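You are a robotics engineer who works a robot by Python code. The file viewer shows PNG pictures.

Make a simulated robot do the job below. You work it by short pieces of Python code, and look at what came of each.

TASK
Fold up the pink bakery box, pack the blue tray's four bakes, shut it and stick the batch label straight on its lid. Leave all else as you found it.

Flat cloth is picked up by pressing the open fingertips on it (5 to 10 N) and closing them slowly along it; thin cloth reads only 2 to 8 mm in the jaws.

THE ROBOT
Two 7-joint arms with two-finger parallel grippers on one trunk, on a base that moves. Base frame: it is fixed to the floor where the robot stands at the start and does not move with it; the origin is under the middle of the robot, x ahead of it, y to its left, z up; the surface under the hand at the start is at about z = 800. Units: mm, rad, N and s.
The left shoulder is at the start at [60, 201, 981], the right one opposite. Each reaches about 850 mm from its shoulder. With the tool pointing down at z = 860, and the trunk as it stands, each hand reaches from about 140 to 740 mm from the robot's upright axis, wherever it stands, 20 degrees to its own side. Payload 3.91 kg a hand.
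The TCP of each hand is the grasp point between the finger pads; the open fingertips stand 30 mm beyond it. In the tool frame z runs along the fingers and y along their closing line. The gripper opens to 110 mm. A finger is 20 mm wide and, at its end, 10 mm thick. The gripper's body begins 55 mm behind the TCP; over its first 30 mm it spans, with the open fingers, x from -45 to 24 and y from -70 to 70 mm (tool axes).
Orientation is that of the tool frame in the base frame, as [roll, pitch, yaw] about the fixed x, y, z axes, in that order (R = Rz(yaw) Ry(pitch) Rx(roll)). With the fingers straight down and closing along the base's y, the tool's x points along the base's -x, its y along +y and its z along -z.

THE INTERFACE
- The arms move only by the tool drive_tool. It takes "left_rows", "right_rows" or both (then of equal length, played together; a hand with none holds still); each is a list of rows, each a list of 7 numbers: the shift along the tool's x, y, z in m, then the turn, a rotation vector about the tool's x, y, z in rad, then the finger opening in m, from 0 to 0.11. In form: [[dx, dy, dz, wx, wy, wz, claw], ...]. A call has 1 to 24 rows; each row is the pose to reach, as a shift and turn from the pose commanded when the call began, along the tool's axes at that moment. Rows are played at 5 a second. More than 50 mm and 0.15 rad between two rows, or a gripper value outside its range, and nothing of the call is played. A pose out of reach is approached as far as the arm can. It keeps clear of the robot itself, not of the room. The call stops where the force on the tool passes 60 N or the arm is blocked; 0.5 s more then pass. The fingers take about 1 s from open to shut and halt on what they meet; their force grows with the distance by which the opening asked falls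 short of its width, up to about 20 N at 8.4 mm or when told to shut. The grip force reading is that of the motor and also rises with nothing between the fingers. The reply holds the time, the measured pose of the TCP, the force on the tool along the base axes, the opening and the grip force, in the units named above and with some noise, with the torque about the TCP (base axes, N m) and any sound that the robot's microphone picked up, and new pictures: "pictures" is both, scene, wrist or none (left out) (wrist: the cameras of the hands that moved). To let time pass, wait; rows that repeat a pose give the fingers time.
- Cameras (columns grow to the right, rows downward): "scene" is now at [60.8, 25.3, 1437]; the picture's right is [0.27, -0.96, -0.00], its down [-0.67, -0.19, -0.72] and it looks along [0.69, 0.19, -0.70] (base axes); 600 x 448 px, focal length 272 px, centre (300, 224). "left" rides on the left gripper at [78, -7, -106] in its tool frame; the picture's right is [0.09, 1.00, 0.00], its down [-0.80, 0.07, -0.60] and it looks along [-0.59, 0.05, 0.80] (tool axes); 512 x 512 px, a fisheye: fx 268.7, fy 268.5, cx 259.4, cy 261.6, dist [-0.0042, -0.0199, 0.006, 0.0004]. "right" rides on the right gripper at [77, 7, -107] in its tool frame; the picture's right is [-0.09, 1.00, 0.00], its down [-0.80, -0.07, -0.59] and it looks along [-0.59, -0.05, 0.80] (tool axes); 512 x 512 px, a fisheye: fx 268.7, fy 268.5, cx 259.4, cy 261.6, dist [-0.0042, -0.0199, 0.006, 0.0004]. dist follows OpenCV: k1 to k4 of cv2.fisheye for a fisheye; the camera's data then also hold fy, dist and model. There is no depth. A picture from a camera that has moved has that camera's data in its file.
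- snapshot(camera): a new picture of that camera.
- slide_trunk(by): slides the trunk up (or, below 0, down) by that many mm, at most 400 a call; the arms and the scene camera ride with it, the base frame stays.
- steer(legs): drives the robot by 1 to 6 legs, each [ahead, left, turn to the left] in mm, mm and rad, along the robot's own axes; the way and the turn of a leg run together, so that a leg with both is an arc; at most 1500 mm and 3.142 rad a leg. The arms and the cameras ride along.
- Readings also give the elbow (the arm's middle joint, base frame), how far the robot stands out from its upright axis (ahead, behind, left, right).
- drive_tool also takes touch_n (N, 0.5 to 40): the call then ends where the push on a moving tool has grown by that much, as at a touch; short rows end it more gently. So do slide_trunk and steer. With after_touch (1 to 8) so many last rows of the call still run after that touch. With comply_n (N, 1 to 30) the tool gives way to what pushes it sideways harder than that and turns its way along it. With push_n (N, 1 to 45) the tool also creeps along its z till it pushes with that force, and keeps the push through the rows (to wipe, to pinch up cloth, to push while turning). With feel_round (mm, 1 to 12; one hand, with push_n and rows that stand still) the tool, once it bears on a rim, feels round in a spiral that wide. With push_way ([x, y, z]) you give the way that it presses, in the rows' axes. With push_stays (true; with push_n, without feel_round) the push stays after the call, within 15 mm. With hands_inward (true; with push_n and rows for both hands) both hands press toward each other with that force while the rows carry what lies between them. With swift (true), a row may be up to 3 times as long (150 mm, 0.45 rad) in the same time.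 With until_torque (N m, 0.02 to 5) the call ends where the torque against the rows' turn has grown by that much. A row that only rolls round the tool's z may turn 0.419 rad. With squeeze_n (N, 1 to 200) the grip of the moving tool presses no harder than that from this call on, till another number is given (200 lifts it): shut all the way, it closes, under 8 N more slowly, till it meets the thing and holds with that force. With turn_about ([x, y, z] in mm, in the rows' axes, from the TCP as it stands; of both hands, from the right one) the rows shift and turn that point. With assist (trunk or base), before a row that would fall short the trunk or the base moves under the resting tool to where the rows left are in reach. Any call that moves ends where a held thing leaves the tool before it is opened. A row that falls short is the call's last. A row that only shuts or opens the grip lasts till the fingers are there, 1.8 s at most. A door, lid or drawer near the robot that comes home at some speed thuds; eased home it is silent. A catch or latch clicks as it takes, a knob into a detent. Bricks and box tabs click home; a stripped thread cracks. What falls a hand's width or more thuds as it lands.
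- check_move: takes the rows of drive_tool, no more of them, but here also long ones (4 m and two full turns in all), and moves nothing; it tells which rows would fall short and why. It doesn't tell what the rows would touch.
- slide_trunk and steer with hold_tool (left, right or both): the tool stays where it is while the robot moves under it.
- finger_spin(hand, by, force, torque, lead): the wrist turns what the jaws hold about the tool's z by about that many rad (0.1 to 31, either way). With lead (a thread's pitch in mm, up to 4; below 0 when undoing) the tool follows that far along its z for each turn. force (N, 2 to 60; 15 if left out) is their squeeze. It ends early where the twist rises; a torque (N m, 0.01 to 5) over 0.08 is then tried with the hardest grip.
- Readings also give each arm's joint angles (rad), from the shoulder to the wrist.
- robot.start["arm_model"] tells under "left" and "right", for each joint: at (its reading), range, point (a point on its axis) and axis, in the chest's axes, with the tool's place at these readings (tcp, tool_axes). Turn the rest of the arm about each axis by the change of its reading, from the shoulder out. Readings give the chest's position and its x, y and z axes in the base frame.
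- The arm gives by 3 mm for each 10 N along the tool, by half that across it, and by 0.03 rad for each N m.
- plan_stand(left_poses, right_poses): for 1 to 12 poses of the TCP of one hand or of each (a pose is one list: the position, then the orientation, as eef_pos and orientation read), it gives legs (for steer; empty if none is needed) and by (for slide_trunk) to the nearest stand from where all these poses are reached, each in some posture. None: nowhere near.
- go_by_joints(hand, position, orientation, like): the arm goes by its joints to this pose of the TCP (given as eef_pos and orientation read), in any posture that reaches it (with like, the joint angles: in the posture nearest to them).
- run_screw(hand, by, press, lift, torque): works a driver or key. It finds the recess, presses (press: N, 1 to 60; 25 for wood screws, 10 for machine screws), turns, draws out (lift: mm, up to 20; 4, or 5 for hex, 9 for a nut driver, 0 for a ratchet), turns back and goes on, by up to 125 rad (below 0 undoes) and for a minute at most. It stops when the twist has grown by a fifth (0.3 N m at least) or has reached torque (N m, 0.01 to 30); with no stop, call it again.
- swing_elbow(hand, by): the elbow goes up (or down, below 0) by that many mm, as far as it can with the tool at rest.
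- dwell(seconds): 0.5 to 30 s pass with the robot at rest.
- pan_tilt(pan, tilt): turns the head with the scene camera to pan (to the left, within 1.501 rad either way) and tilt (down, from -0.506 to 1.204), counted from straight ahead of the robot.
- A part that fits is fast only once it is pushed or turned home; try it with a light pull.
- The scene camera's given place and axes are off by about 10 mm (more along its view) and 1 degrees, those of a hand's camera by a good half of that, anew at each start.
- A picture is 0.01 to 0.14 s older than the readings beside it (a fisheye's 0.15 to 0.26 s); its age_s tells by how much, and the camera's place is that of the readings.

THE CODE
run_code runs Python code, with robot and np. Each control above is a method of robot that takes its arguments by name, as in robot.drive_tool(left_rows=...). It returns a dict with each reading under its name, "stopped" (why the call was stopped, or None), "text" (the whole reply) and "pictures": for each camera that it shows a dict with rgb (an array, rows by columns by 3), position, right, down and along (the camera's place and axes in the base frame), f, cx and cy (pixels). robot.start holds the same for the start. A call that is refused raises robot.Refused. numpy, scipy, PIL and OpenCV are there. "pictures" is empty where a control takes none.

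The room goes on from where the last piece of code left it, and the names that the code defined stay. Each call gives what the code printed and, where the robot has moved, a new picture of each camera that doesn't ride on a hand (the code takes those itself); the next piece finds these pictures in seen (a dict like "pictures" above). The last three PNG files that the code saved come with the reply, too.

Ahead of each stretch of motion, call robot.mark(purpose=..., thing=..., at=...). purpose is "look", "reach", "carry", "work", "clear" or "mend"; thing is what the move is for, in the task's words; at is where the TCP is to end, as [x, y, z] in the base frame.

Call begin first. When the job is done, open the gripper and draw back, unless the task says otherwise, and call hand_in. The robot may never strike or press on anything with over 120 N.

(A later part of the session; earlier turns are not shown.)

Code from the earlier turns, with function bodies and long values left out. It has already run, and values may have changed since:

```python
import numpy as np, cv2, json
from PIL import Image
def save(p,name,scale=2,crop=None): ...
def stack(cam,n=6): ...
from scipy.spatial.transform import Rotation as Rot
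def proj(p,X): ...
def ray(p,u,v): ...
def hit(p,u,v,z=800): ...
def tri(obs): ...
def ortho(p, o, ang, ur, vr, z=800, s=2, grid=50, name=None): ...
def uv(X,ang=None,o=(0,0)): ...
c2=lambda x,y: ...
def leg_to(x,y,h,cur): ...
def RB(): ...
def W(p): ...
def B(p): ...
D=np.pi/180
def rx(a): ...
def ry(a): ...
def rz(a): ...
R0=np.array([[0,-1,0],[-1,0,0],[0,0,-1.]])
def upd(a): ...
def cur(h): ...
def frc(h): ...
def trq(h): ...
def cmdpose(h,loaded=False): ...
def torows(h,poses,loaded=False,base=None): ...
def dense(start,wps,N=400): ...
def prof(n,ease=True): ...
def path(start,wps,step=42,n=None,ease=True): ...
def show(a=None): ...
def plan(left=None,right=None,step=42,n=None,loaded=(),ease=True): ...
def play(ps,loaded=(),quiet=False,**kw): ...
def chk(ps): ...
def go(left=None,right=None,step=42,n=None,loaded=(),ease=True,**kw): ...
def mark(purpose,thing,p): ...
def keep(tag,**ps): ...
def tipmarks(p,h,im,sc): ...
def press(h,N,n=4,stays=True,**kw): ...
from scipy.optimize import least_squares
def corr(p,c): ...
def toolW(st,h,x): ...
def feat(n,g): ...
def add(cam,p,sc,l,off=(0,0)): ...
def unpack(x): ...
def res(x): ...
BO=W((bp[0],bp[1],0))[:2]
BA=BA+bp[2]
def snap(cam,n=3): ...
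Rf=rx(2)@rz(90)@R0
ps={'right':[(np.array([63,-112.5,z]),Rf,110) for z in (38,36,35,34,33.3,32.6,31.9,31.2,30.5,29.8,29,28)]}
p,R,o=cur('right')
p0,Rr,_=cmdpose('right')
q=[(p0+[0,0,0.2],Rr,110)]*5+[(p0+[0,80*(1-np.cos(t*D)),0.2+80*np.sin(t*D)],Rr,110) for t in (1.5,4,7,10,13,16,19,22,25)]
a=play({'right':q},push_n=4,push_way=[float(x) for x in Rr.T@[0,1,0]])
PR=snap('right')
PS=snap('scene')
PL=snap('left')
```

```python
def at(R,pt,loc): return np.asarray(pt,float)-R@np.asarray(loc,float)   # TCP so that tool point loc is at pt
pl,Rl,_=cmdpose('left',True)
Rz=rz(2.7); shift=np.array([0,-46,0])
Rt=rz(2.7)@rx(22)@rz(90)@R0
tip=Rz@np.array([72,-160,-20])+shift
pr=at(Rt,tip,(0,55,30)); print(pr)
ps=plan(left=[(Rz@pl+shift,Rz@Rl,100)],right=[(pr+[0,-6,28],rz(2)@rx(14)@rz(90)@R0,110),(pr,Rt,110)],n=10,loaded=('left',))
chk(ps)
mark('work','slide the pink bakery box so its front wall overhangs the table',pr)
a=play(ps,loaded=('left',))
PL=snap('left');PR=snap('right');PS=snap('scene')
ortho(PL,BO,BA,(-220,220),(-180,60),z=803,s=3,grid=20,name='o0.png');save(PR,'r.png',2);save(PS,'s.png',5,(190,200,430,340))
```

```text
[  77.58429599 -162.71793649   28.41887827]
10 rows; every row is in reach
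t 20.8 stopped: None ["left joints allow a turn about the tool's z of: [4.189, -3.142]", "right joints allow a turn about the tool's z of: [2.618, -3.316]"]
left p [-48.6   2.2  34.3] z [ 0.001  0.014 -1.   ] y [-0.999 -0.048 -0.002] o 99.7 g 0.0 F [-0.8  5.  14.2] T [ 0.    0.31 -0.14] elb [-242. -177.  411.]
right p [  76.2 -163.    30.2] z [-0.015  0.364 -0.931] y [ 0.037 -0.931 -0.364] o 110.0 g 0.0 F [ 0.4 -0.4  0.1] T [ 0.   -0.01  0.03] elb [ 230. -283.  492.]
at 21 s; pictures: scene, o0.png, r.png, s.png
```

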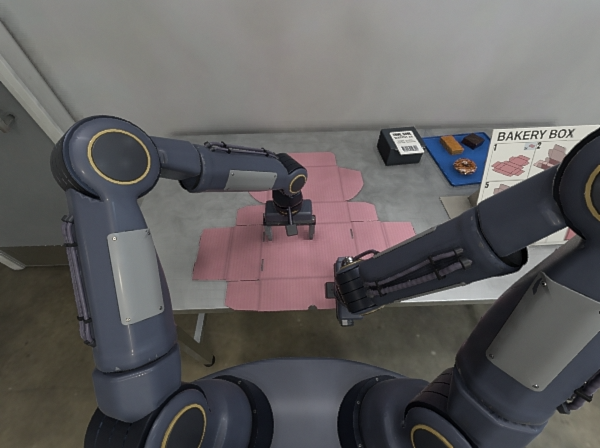

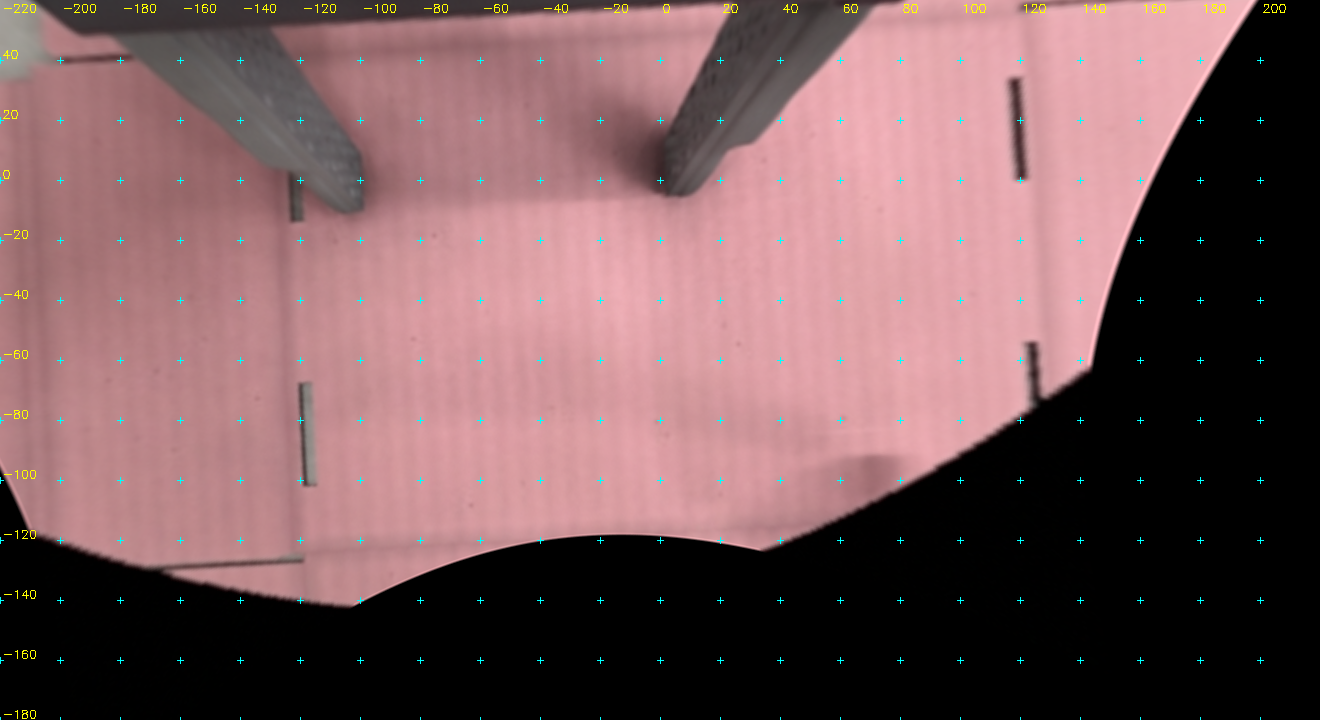

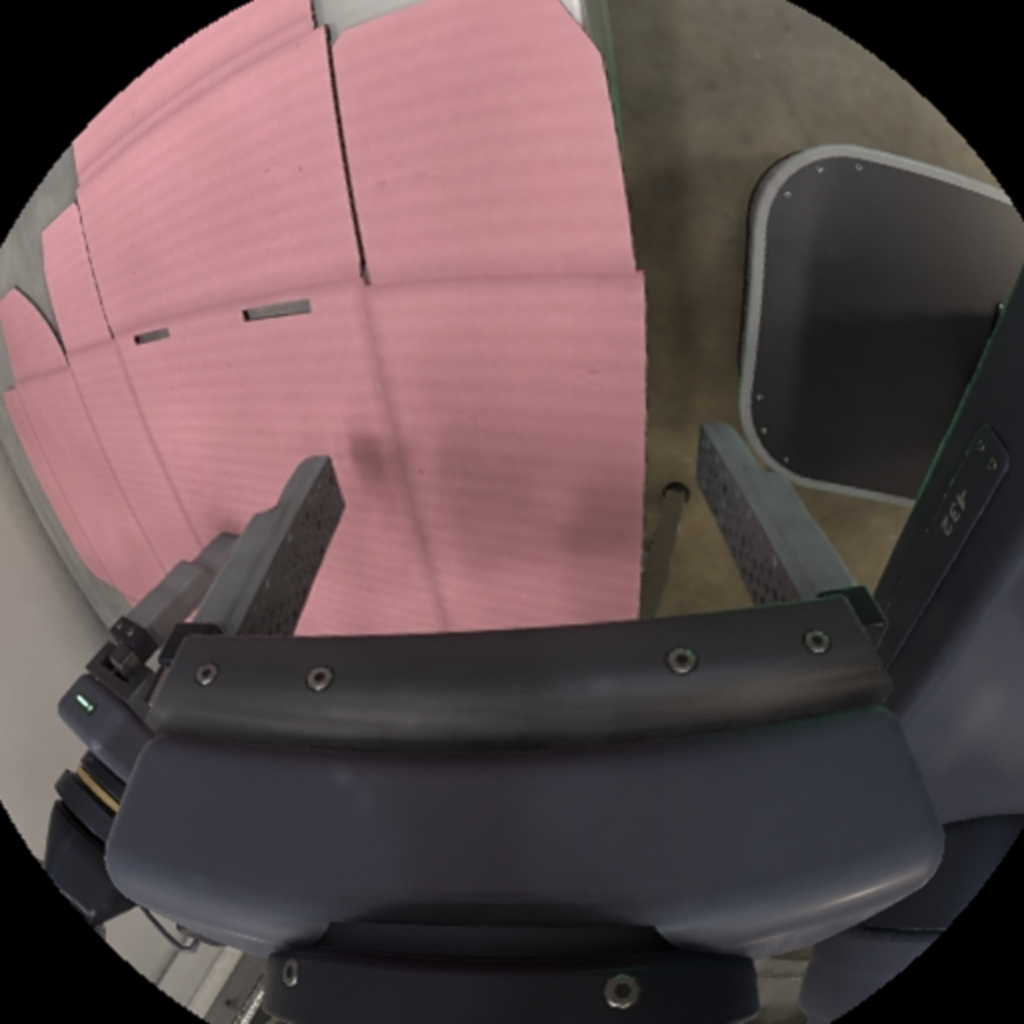

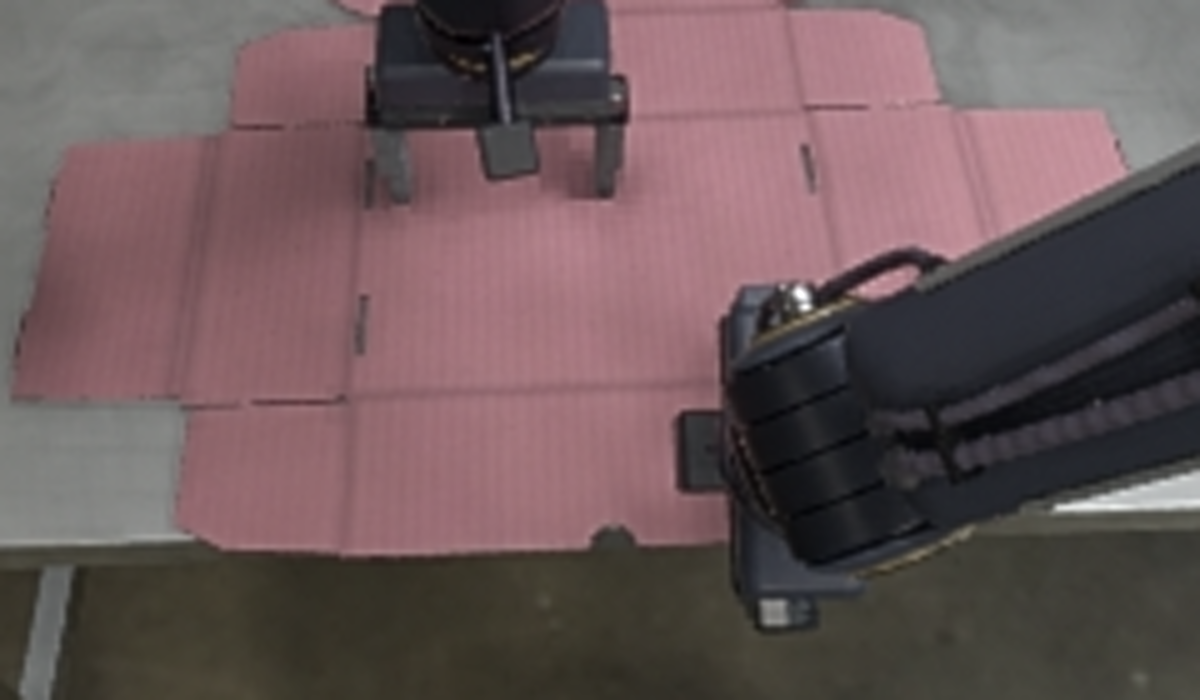

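```python
def reframe(dx,dy,deg):
    global BO,BA
    BO=W((dx,dy,0))[:2]; BA=BA+deg*D
reframe(0.8,-34,3.2); show()
Rf0=rz(90)@R0
def frontpose(th,s,al,o,X=78,off=0):
    t=th*D; E=np.array([X,-82.5-80*np.cos(t)-1.5*np.sin(t)+off,1.5+80*np.sin(t)-1.5*np.cos(t)]); R=rx(al)@Rf0
    return (at(R,E,(0,o/2,30-s)),R,o)
print(frontpose(0,22,21,110))
q=[frontpose(0,21,21,110,off=-8),frontpose(0,22,21,110,off=-3),frontpose(0,22,21,110,off=-.5)]+[frontpose(t,np.interp(t,[0,10,20,30,45],[22,19,17,16,18]),np.interp(t,[0,20,30,45],[21,21,20,16]),110) for t in (3,7,12,17,23,29,35,40,45,45,45)]
mark('work','front wall of the pink bakery box',q[-1][0])
a=play({'right':q})
PR=snap('right');PS=snap('scene');save(PR,'r.png',2);save(PS,'s.png',5,(190,200,430,340))
```

```text
left p [-47.3  38.9  34.3] z [ 0.002  0.014 -1.   ] y [-1.     0.007 -0.002] o 99.7 g 0.0 F [-0.5  5.  14.2] T [ 0.02  0.31 -0.14] elb [-250. -129.  411.]
right p [  68.1 -133.    30.2] z [ 0.005  0.364 -0.931] y [-0.015 -0.931 -0.364] o 110.0 g 0.0 F [ 0.4 -0.4  0.1] T [ 0.   -0.01  0.03] elb [ 215. -261.  492.]
(array([  78.        , -114.02002014,   27.17888064]), array([[ 1.        , -0.        ,  0.        ],
       [-0.        , -0.93358043,  0.35836795],
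       [-0.        , -0.35836795, -0.93358043]]), 110)
t 23.7 stopped: None ["right joints allow a turn about the tool's z of: [5.236, -2.793]"]
left p [-46.9  39.   34.3] z [ 0.001  0.014 -1.   ] y [-1.     0.005 -0.001] o 99.7 g 0.0 F [ 0.8  6.3 13.5] T [ 0.04  0.32 -0.03] elb [-250. -129.  411.]
right p [ 79.7 -93.6  83.7] z [ 0.003  0.273 -0.962] y [ 0.01  -0.962 -0.273] o 110.0 g 0.1 F [ 0.7 -5.4  0.3] T [-0.13 -0.07  0.09] elb [ 257. -294.  496.]
at 24 s; pictures: scene, r.png, s.png
```

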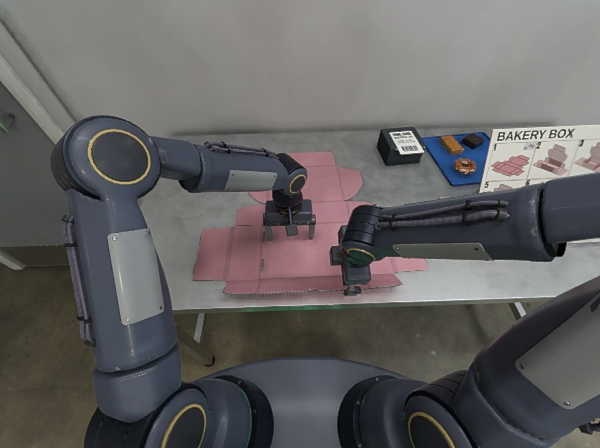

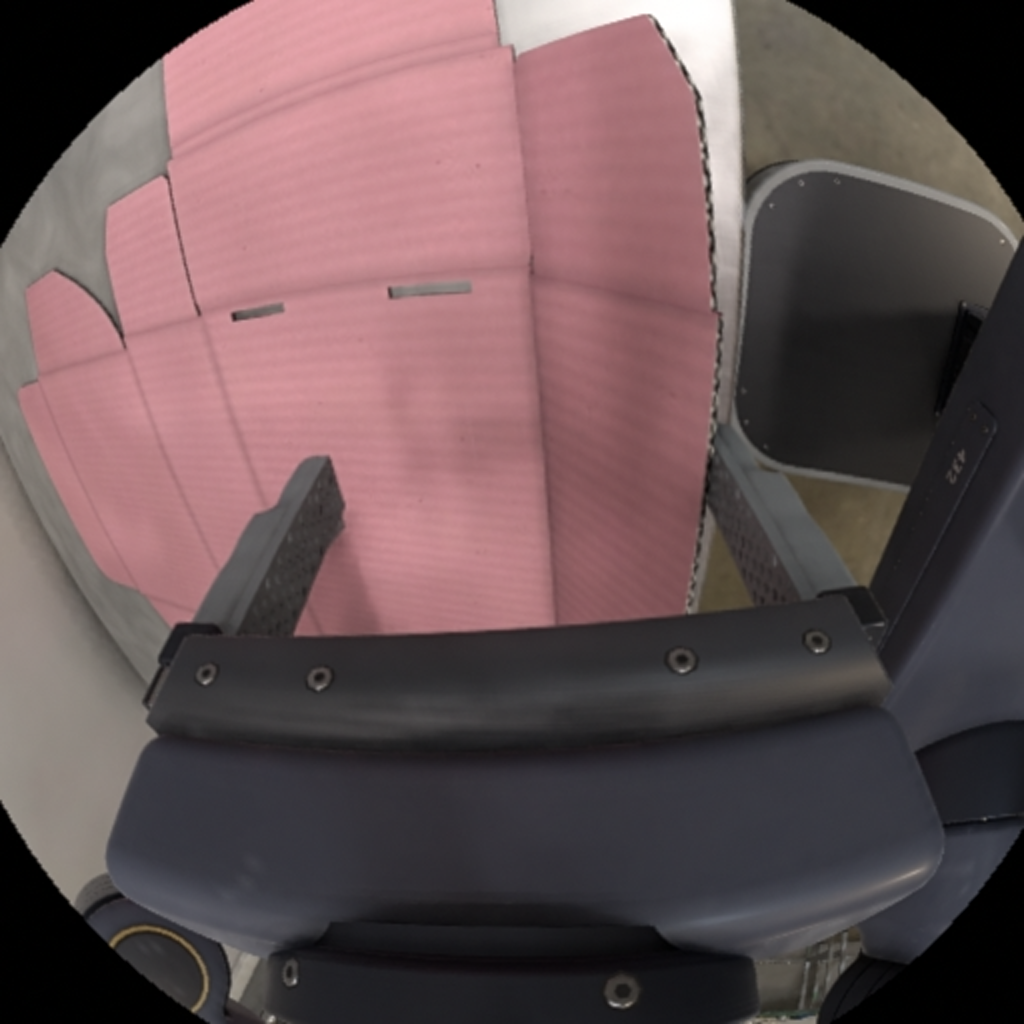

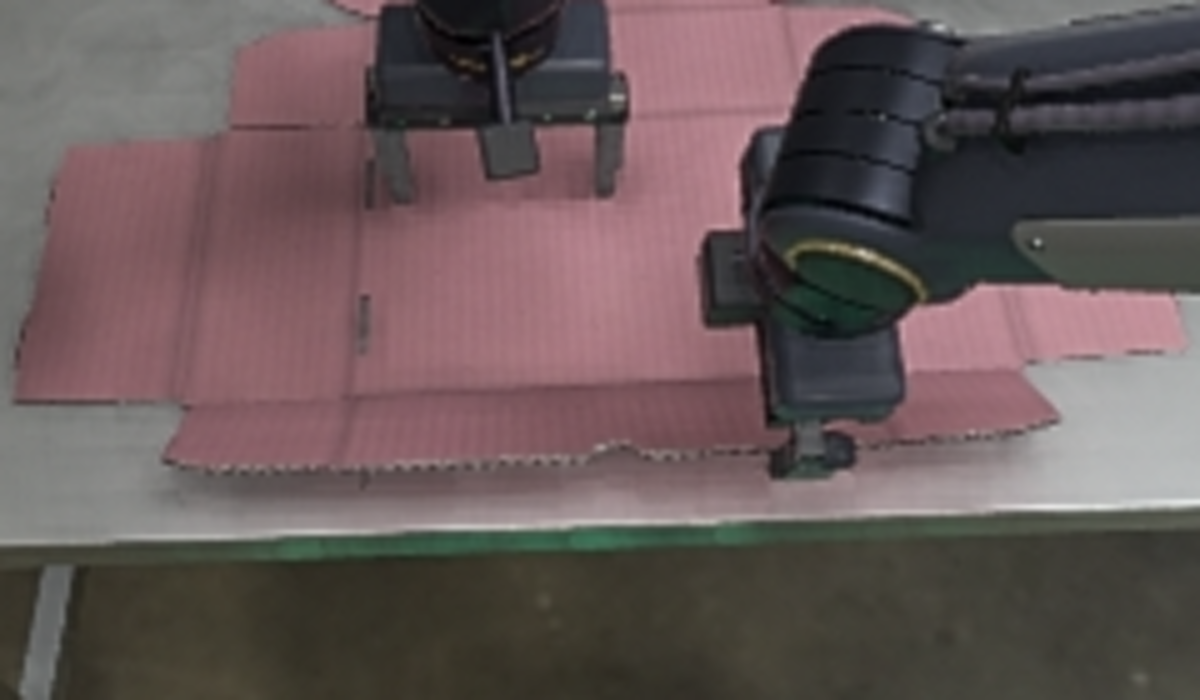

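```python
ths=[48,55,62,69,76,83,90,96,102,108,112,115,115]
ss=np.interp(ths,[45,60,90,115],[18,22,30,30]); al=np.interp(ths,[45,60,75,90,115],[16,10,5,0,-25]); oo=np.interp(ths,[45,55,85,115],[110,104,56,56]); XX=np.interp(ths,[45,90],[80,92])
q=[frontpose(*v) for v in zip(ths,ss,al,oo,XX)]
chk({'right':q})
mark('work','front wall of the pink bakery box',q[-1][0])
a=play({'right':q})
PR1=snap('right')
q=[frontpose(t,30,90-t,56,92) for t in (109,102,95,90)]+[(np.array([92,-82.5+d,81.5]),Rf0,56) for d in (14,4,0)]
a=play({'right':q})
PR=snap('right');PS=snap('scene');save(PR1,'r1.png',2);save(PR,'r.png',2);save(PS,'s.png',5,(190,200,430,340))
```

```text
13 rows; every row is in reach
t 26.6 stopped: None ["right joints allow a turn about the tool's z of: [2.793, -2.443]"]
left p [-47.   38.4  31.9] z [ 0.001  0.012 -1.   ] y [-1.     0.002 -0.001] o 99.7 g 0.1 F [-0.3  3.3 14.8] T [-0.02  0.29  0.05] elb [-250. -129.  411.]
right p [ 91.6 -23.9  65.2] z [-0.004 -0.416 -0.91 ] y [ 0.003 -0.91   0.416] o 56.3 g 1.1 F [ 1.8 -3.   2. ] T [-0.05  0.01  0.03] elb [ 250. -155.  414.]
t 28.4 stopped: None ["right joints allow a turn about the tool's z of: [5.236, -2.793]"]
left p [-47.   38.4  31.9] z [ 0.001  0.012 -1.   ] y [-1.     0.002 -0.001] o 99.7 g 0.1 F [-0.6  3.7 14.7] T [-0.01  0.38  0.02] elb [-250. -129.  411.]
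right p [ 90.8 -81.4  79.7] z [-0.002  0.003 -1.   ] y [-0.003 -1.    -0.003] o 55.5 g 0.3 F [ 0.5 -0.5 -0.1] T [-0.   -0.02 -0.02] elb [ 263. -255.  480.]
at 28 s; pictures: scene, r1.png, r.png, s.png
```

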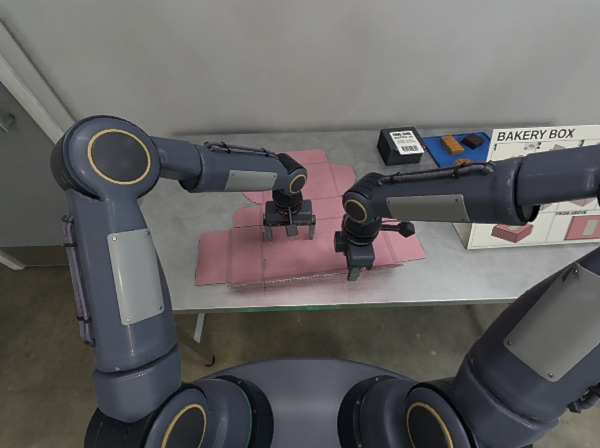

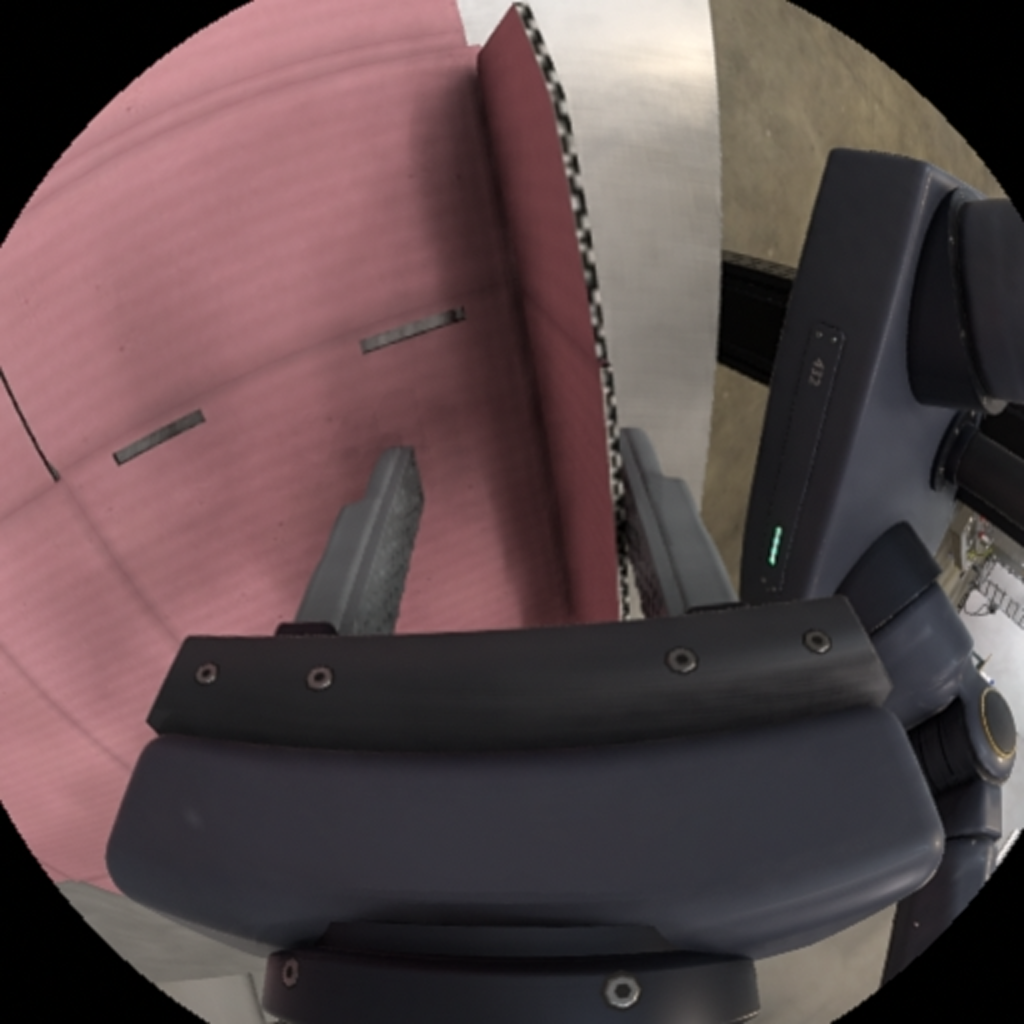

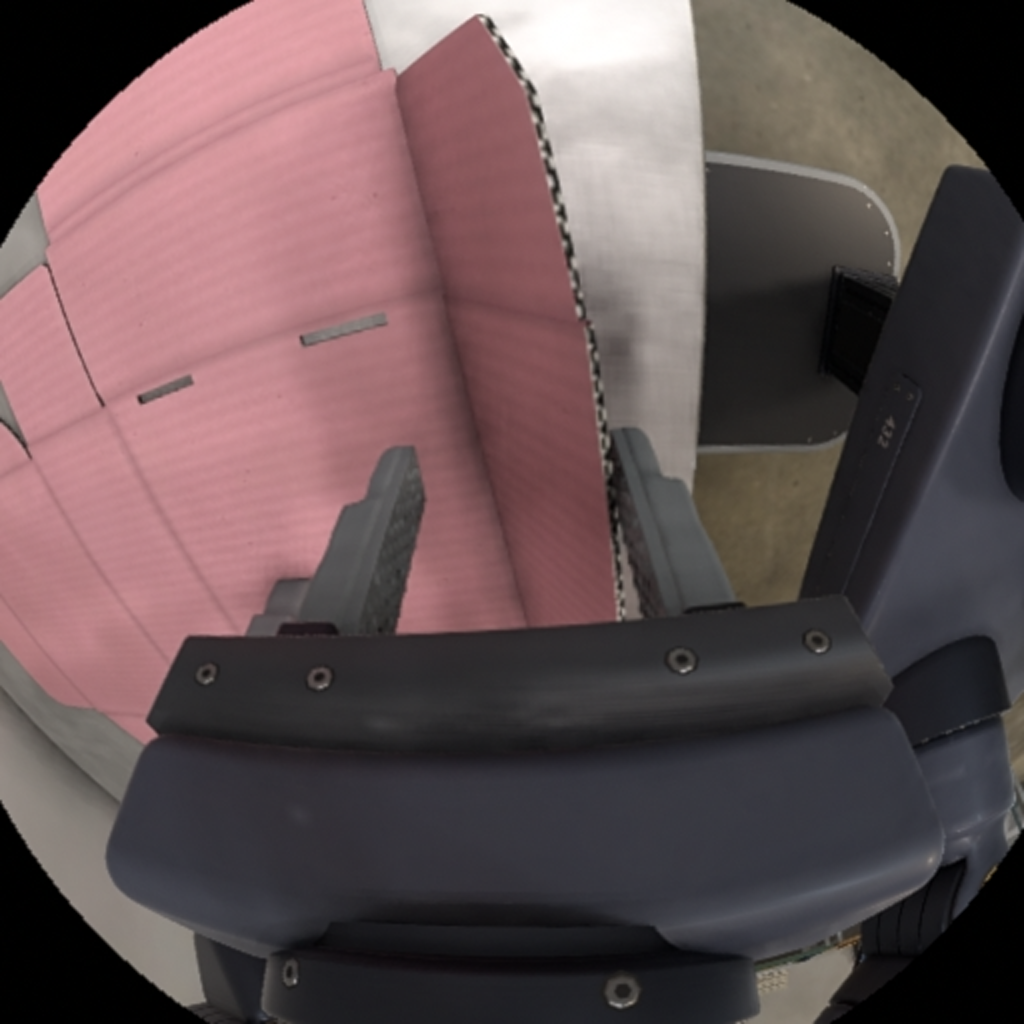

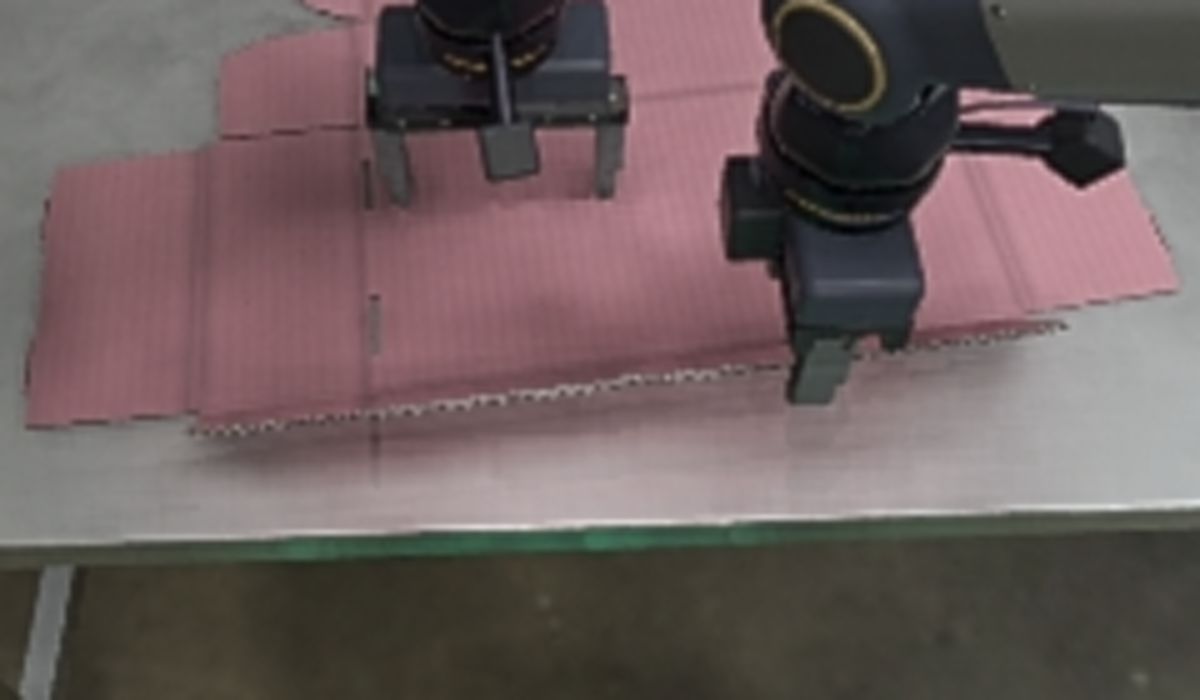

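```python
# panel: parent, hinge point(flat), axis (positive = valley fold), outline(flat)
PAN={'base':(None,None,None,[(-127,-82.5),(127,-82.5),(127,82.5),(-127,82.5)]),
'front':('base',(0,-82.5),(-1,0,0),[(-124.8,-82.5),(124.8,-82.5),(124.8,-162.4),(-124.8,-162.4)]),
'back':('base',(0,82.5),(1,0,0),[(-124.8,82.5),(124.8,82.5),(124.8,163),(-124.8,163)]),
'lid':('back',(0,163),(1,0,0),[(-115.5,163),(115.5,163),(115.5,323),(-115.5,323)]),
'tuck':('lid',(0,323),(1,0,0),[(-111,323),(111,323),(111,383),(107,393),(97,398),(-97,398),(-107,393),(-111,383)])}
for n,s_ in(('L',-1),('R',1)):
    ax=(0,-s_,0); m=lambda l:[(s_*x,y) for x,y in l]
    PAN['wing'+n]=('lid',(s_*115.5,0),ax,m([(115.5,165),(130,168),(150,181),(170,203),(186,229),(188.6,250),(188.6,293),(115.5,317)]))
    PAN['earF'+n]=('front',(s_*124.8,0),ax,m([(124.8,-86),(198,-86),(202,-90),(202,-145.4),(177.8,-157.1),(124.8,-160.5)]))
    PAN['earB'+n]=('back',(s_*124.8,0),ax,m([(124.8,86),(198,86),(202,90),(202,145.4),(177.8,157.1),(124.8,160.5)]))
    PAN['side'+n]=('base',(s_*127,0),ax,m([(127,-84),(207,-84),(207,84),(127,84)]))
    PAN['ridge'+n]=('side'+n,(s_*207,0),ax,m([(207,-80),(213,-80),(213,80),(207,80)]))
    PAN['inner'+n]=('ridge'+n,(s_*213,0),ax,m([(213,-80),(292.9,-76.7),(292.9,76.7),(213,80)]))
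BX={k:0. for k in PAN if k!='base'}; BX.update(x=0.,y=0.,yaw=0.,z=0.,pitch=0.,roll=0.)
def Tp(n,S):
    if n=='base': return rz(S['yaw'])@rx(S['pitch'])@ry(S['roll']),np.array([S['x'],S['y'],S['z']+1.5])
    par,h,ax,_=PAN[n]; R,t=Tp(par,S); Q=Rot.from_rotvec(np.array(ax)*S[n]*D).as_matrix(); h=np.array([*h,0.])
    return R@Q,t+R@(h-Q@h)
def bp_(n,x,y,z=1.5,S=None):
    R,t=Tp(n,S or BX); return R@np.array([x,y,z])+t
SLOT=[[(sx*118.5,sy*26.9),(sx*123,sy*26.9),(sx*123,sy*61.1),(sx*118.5,sy*61.1)] for sx in(-1,1) for sy in(-1,1)]
def overlay(p,name,sc=2,crop=None,S=None,only=None):
    im=cv2.resize(p['rgb'],None,fx=sc,fy=sc,interpolation=cv2.INTER_CUBIC)
    for n,poly in [(n,v[3]) for n,v in PAN.items() if only is None or n in only]+[('base',s) for s in SLOT]:
        P=np.array([bp_(n,*q,S=S) for q in poly+poly[:1]]); 
        P=np.concatenate([np.linspace(a_,b,12) for a_,b in zip(P,P[1:])]); q=proj(p,W(P))*sc
        if np.abs(q).max()<1e4: cv2.polylines(im,[(q*8).round().astype(np.int32)],False,(0,255,0),1,cv2.LINE_AA,3)
    if crop: im=im[int(crop[1]*sc):int(crop[3]*sc),int(crop[0]*sc):int(crop[2]*sc)]
    Image.fromarray(im).save(name)
def fit(obs,free,S=None,upd_=True):
    S=dict(S or BX)
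    def r(x):
        S.update(zip(free,x)); return np.concatenate([proj(p,W(bp_(*f,S=S)))-u for p,f,u in obs])
    so=least_squares(r,[S[k] for k in free],loss='soft_l1'); r(so.x)
    print({k:round(float(S[k]),1) for k in free},'rms',np.sqrt(np.mean(so.fun**2)).round(2),'max',np.abs(so.fun).max().round(1))
    if upd_: BX.update(S)
    return S
def O(p,sc,l,off=(0,0)): return [(p,f,np.array([u/sc+off[0],v/sc+off[1]])) for f,u,v in l]
def sl(sx,y): return ('base',sx*120.8,y)
def recenter():
    reframe(BX['x'],BX['y'],BX['yaw']); BX.update(x=0.,y=0.,yaw=0.)
S1=fit(O(PR1,2,[(sl(1,-61.1),465,313),(sl(1,-26.9),362,347),(sl(1,26.9),203,415),(sl(1,61.1),116,460),(('earFR',202,-145.4),515,4),(('front',124.8,-162.4),596,363)]),['x','y','yaw','front'],dict(BX,front=110),False)
BX['front']=80
fit(O(PR,2,[(sl(1,-61.1),386,319),(sl(1,-26.9),301,341),(sl(1,26.9),192,381),(sl(1,61.1),139,400),(('earFR',202,-145.4),478,16),(('front',124.8,-162.4),583,321),(('earFR',177.8,-157.1),522,85)])
 +O(PS,5,[(('innerL',-292.9,-76.7),26,425),(('innerL',-292.9,76.7),58,168),(('innerR',292.9,-76.7),1178,290),(('earFL',-202,-145.4),189,432),(('earFR',202,-145.4),1066,325)],(190,200)),['x','y','yaw','front'])
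overlay(PR,'r.png',2); overlay(PS,'s.png',5,(190,140,430,320))
```

```text
{'x': 3.2, 'y': 12.4, 'yaw': 5.2, 'front': 102.8} rms 0.47 max 0.9
{'x': 3.3, 'y': 10.7, 'yaw': 5.2, 'front': 58.4} rms 0.85 max 3.1
at 28 s; pictures: r.png, s.png
```

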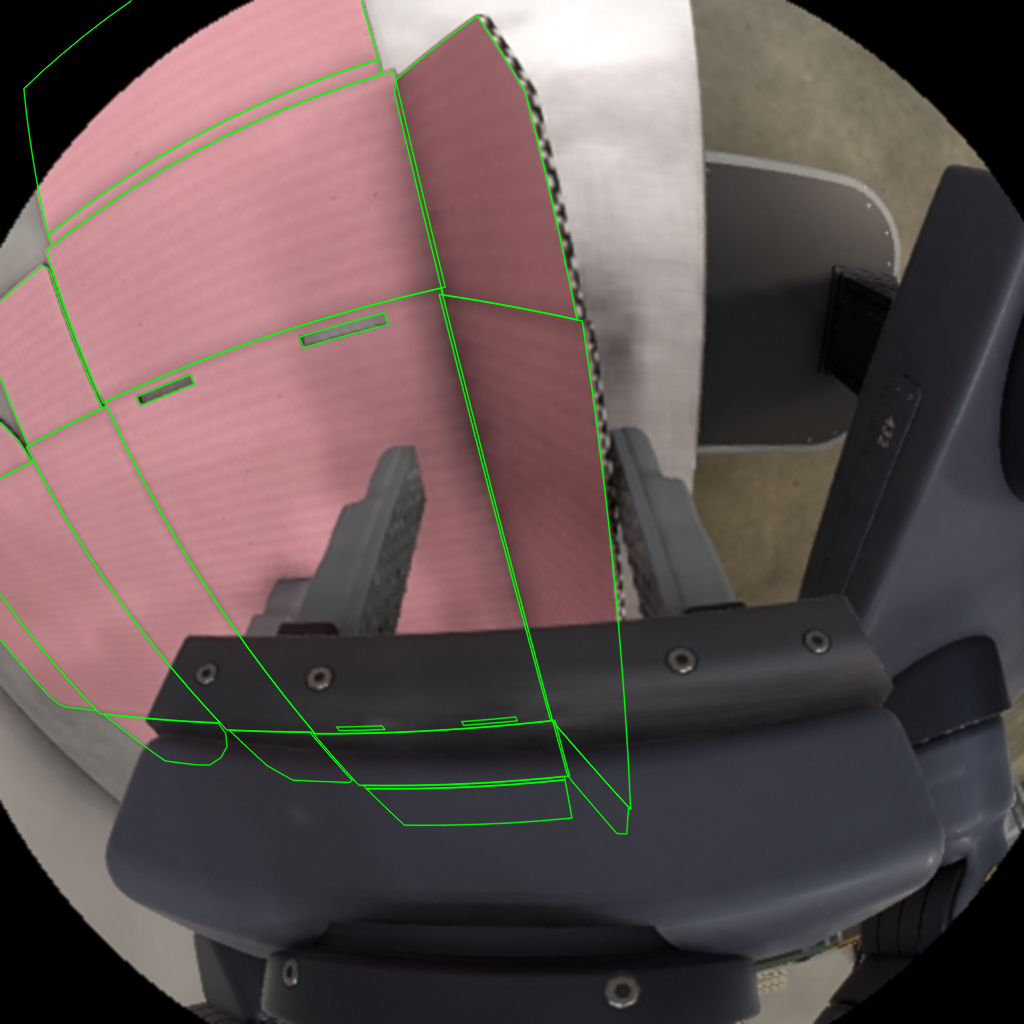

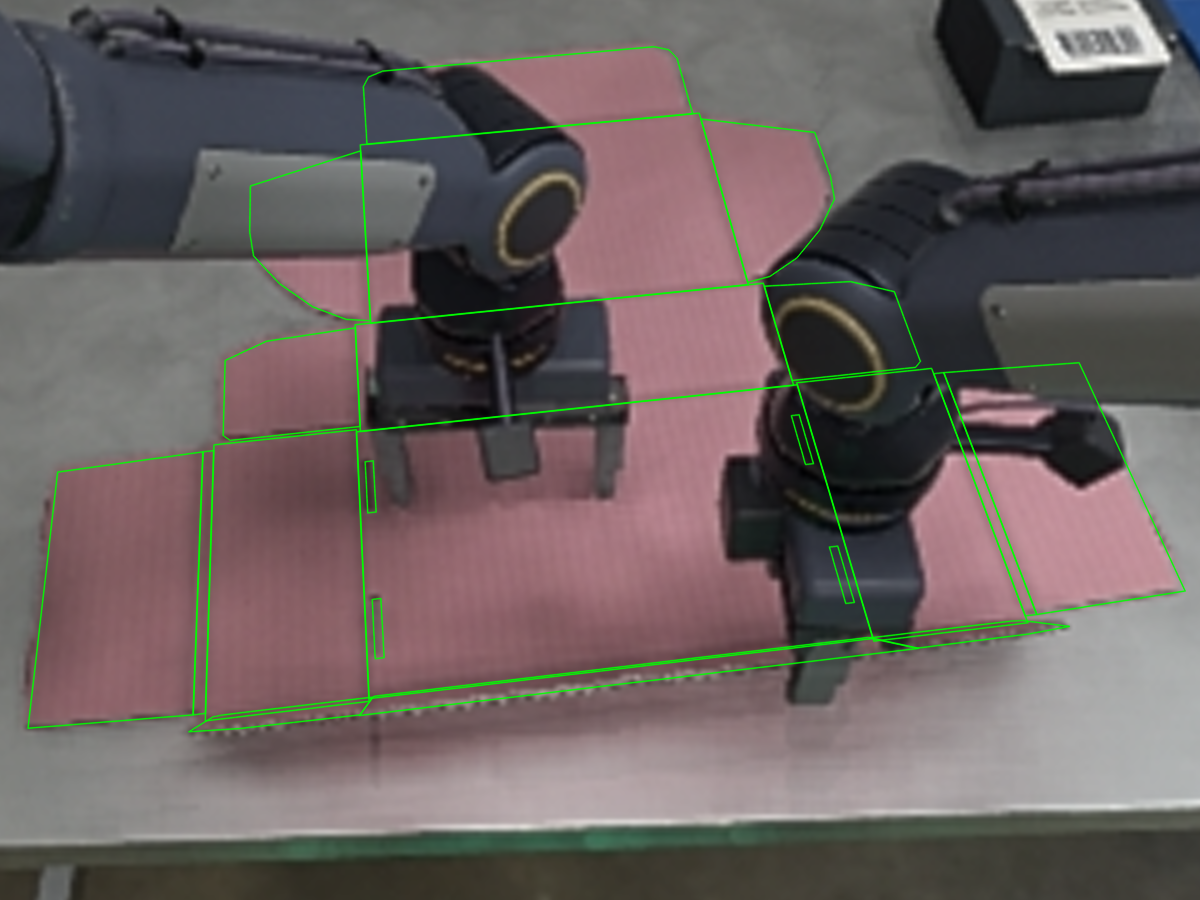

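```python
# table frame (from the calibrated pictures)
BOs,BAs=BO.copy(),BA
BO,BA=np.array([616.25125,310.13009]),-0.42209558
TE=W((0,-182.5,0))[:2]; TA=-0.371
BO,BA=BOs,BAs
recenter(); show()
def fpinch(th,X=85,r=70,o=0):
    t=th*D; return (np.array([X,-82.5-r*np.cos(t),1.5+r*np.sin(t)]),rx(90-th)@Rf0,o)
for th in(130,135,140,145): chk(plan(right=[fpinch(t) for t in np.linspace(90,th,6)]))
```

```text
left p [-47.7  32.1  31.9] z [ 0.002  0.012 -1.   ] y [-0.996  0.092 -0.001] o 99.7 g 0.1 F [-0.2  3.8 14.7] T [0.03 0.38 0.02] elb [-265. -117.  411.]
right p [ 78.8 -99.6  79.7] z [-0.002  0.003 -1.   ] y [-0.093 -0.996 -0.003] o 55.5 g 0.3 F [ 0.5 -0.6 -0.1] T [-0.   -0.02 -0.02] elb [ 235. -288.  480.]
8 rows; every row is in reach
9 rows; every row is in reach
9 rows; every row is in reach
10 rows; every row is in reach
at 28 s; pictures: scene
```

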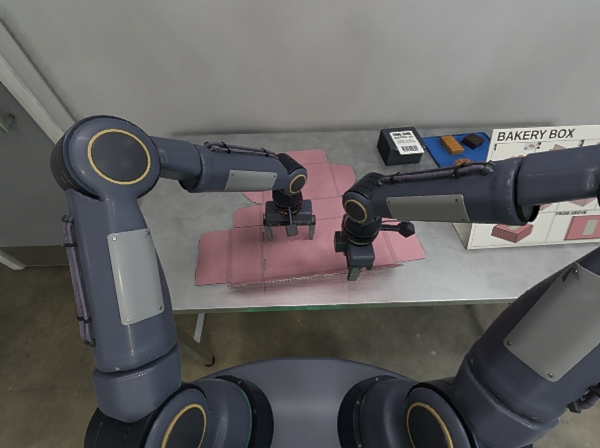

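```python
mark('reach','front wall of the pink bakery box',fpinch(84)[0])
q=path(cmdpose('right'),[fpinch(84,X=80,o=8)],n=4)+[fpinch(84,X=80,o=0)]
a=play({'right':q})
pl,Rl,_=cmdpose('left',True)
ths=[88,94,101,108,115,122,128,133,137,137,137]
qr=[fpinch(t,X=80) for t in ths]
ql=path((pl,Rl,100),[(pl+[-5,0,35],Rl,90),((-170,70,150),ry(-20)@rz(-10)@Rl,60)],n=len(qr))
mark('work','front wall of the pink bakery box',qr[-1][0])
a=play({'left':ql,'right':qr},loaded=('left',))
PR1=snap('right');PS1=snap('scene')
qr=[fpinch(t,X=80) for t in (132,124,116,108,100,94,90,90,90,90)]
a=play({'right':qr},loaded=('right',))
save(PR1,'r1.png',2);save(PS1,'s.png',5,(190,140,430,320))
```

```text
t 30.2 stopped: None ["right joints allow a turn about the tool's z of: [5.411, -2.443]"]
left p [-47.6  32.   31.9] z [ 0.003  0.011 -1.   ] y [-0.995  0.096 -0.002] o 99.8 g 0.1 F [ 0.9  3.7 14.7] T [0.01 0.34 0.  ] elb [-265. -117.  411.]
right p [ 80.1 -90.1  70.9] z [ 0.003  0.104 -0.995] y [-0.003 -0.995 -0.104] o 2.9 g 20.0 F [-0.4 -0.2  1. ] T [0.15 0.03 0.03] elb [ 235. -289.  479.]
t 33.7 stopped: None ["left joints allow a turn about the tool's z of: [3.665, -3.142]", "right joints allow a turn about the tool's z of: [5.061, -2.094]"]
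left p [-170.3   69.4  149.5] z [ 0.345  0.001 -0.939] y [-0.906  0.262 -0.333] o 60.3 g 0.1 F [ 0.9 -0.1 -0.5] T [ 0.02 -0.    0.  ] elb [-394. -185.  438.]
right p [ 79.5 -30.1  50.1] z [-0.002 -0.727 -0.686] y [-0.002 -0.686  0.727] o 2.8 g 20.3 F [ 0.2 -0.4  1.1] T [ 0.2   0.06 -0.13] elb [ 203. -123.  344.]
t 35.8 stopped: None ["right joints allow a turn about the tool's z of: [5.411, -2.618]"]
left p [-170.4   69.3  149.5] z [ 0.345  0.001 -0.939] y [-0.906  0.262 -0.333] o 60.3 g 0.1 F [ 0.2  0.9 -0.1] T [ 0.   -0.01 -0.02] elb [-400. -186.  436.]
right p [ 80.  -82.8  72.7] z [-0.003  0.002 -1.   ] y [-0.    -1.    -0.002] o 2.8 g 20.2 F [-0.5 -0.8  4.8] T [-0.02 -0.11 -0.02] elb [ 232. -274.  469.]
at 36 s; pictures: scene, r1.png, s.png
```

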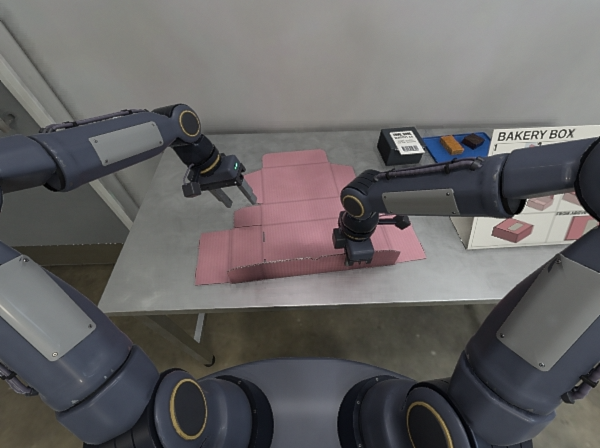

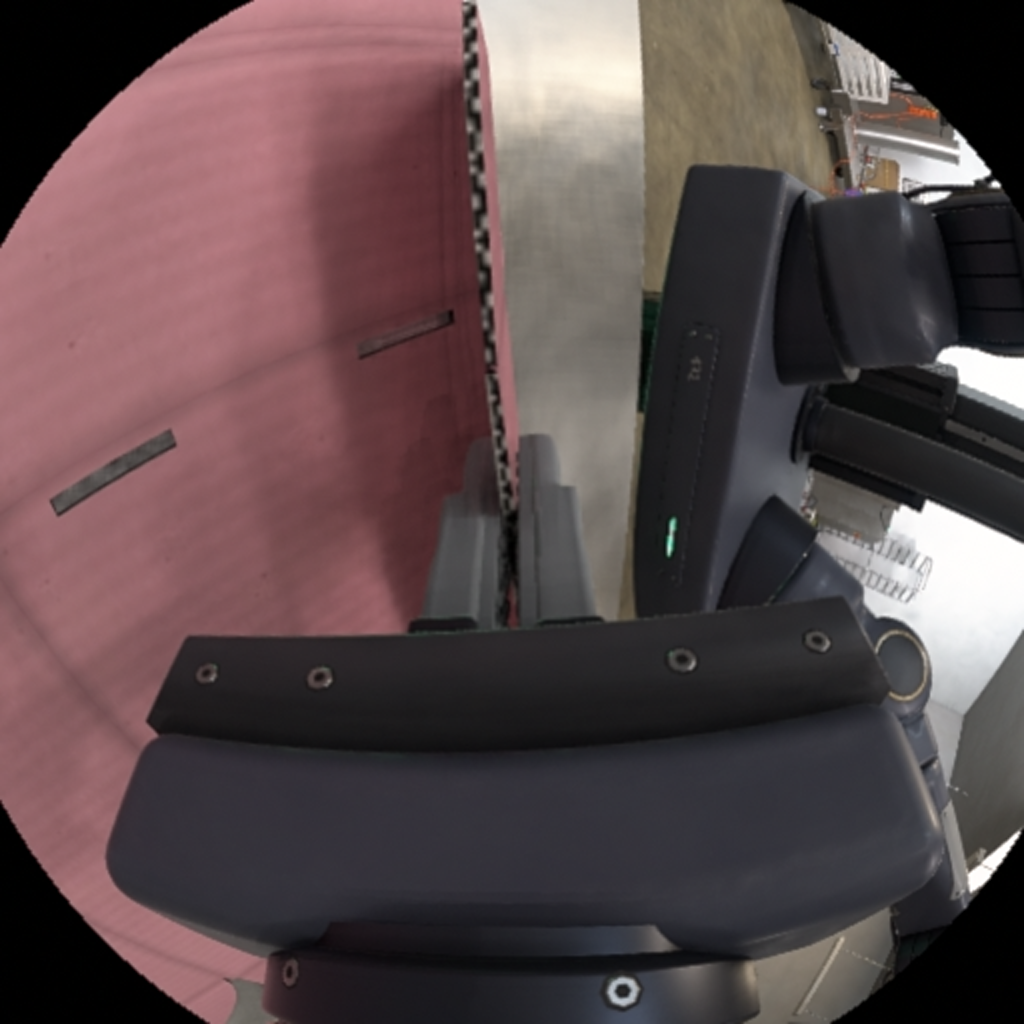

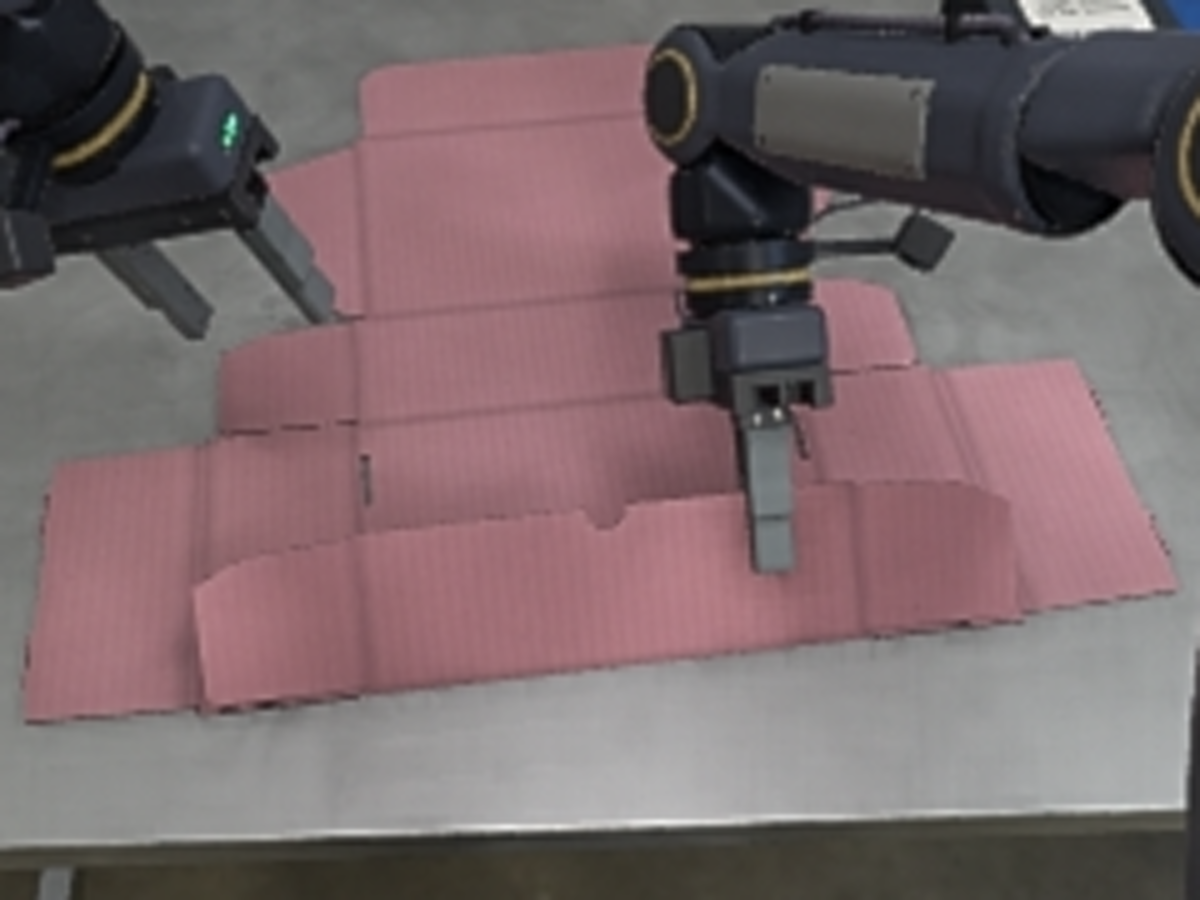

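```python
mark('reach','front wall of the pink bakery box',fpinch(90,X=35)[0])
q=[fpinch(90,X=80,o=20,r=71),fpinch(90,X=78,o=34,r=71),fpinch(90,X=68,o=40,r=71),fpinch(90,X=52,o=40,r=71),fpinch(90,X=39,o=40,r=71),fpinch(90,X=35,o=40,r=71)]
a=play({'right':q},loaded=('right',))
PR=snap('right');PS=snap('scene');PL=snap('left')
BX['front']=88
overlay(PR,'r.png',2); overlay(PS,'s.png',5,(190,140,430,320)); save(PL,'l.png',2)
```

```text
t 37.9 stopped: None ["right joints allow a turn about the tool's z of: [5.236, -2.618]"]
left p [-170.3   69.4  149.5] z [ 0.345  0.001 -0.939] y [-0.906  0.262 -0.333] o 60.3 g 0.0 F [ 0.5  0.  -0.1] T [ 0.   -0.01 -0.02] elb [-400. -186.  436.]
right p [ 36.8 -83.1  70.2] z [ 0.001  0.001 -1.   ] y [-0.002 -1.    -0.001] o 40.2 g 0.3 F [ 0.7 -0.4  1.1] T [ 0.02 -0.   -0.05] elb [ 212. -255.  471.]
at 38 s; pictures: scene, r.png, s.png, l.png
```

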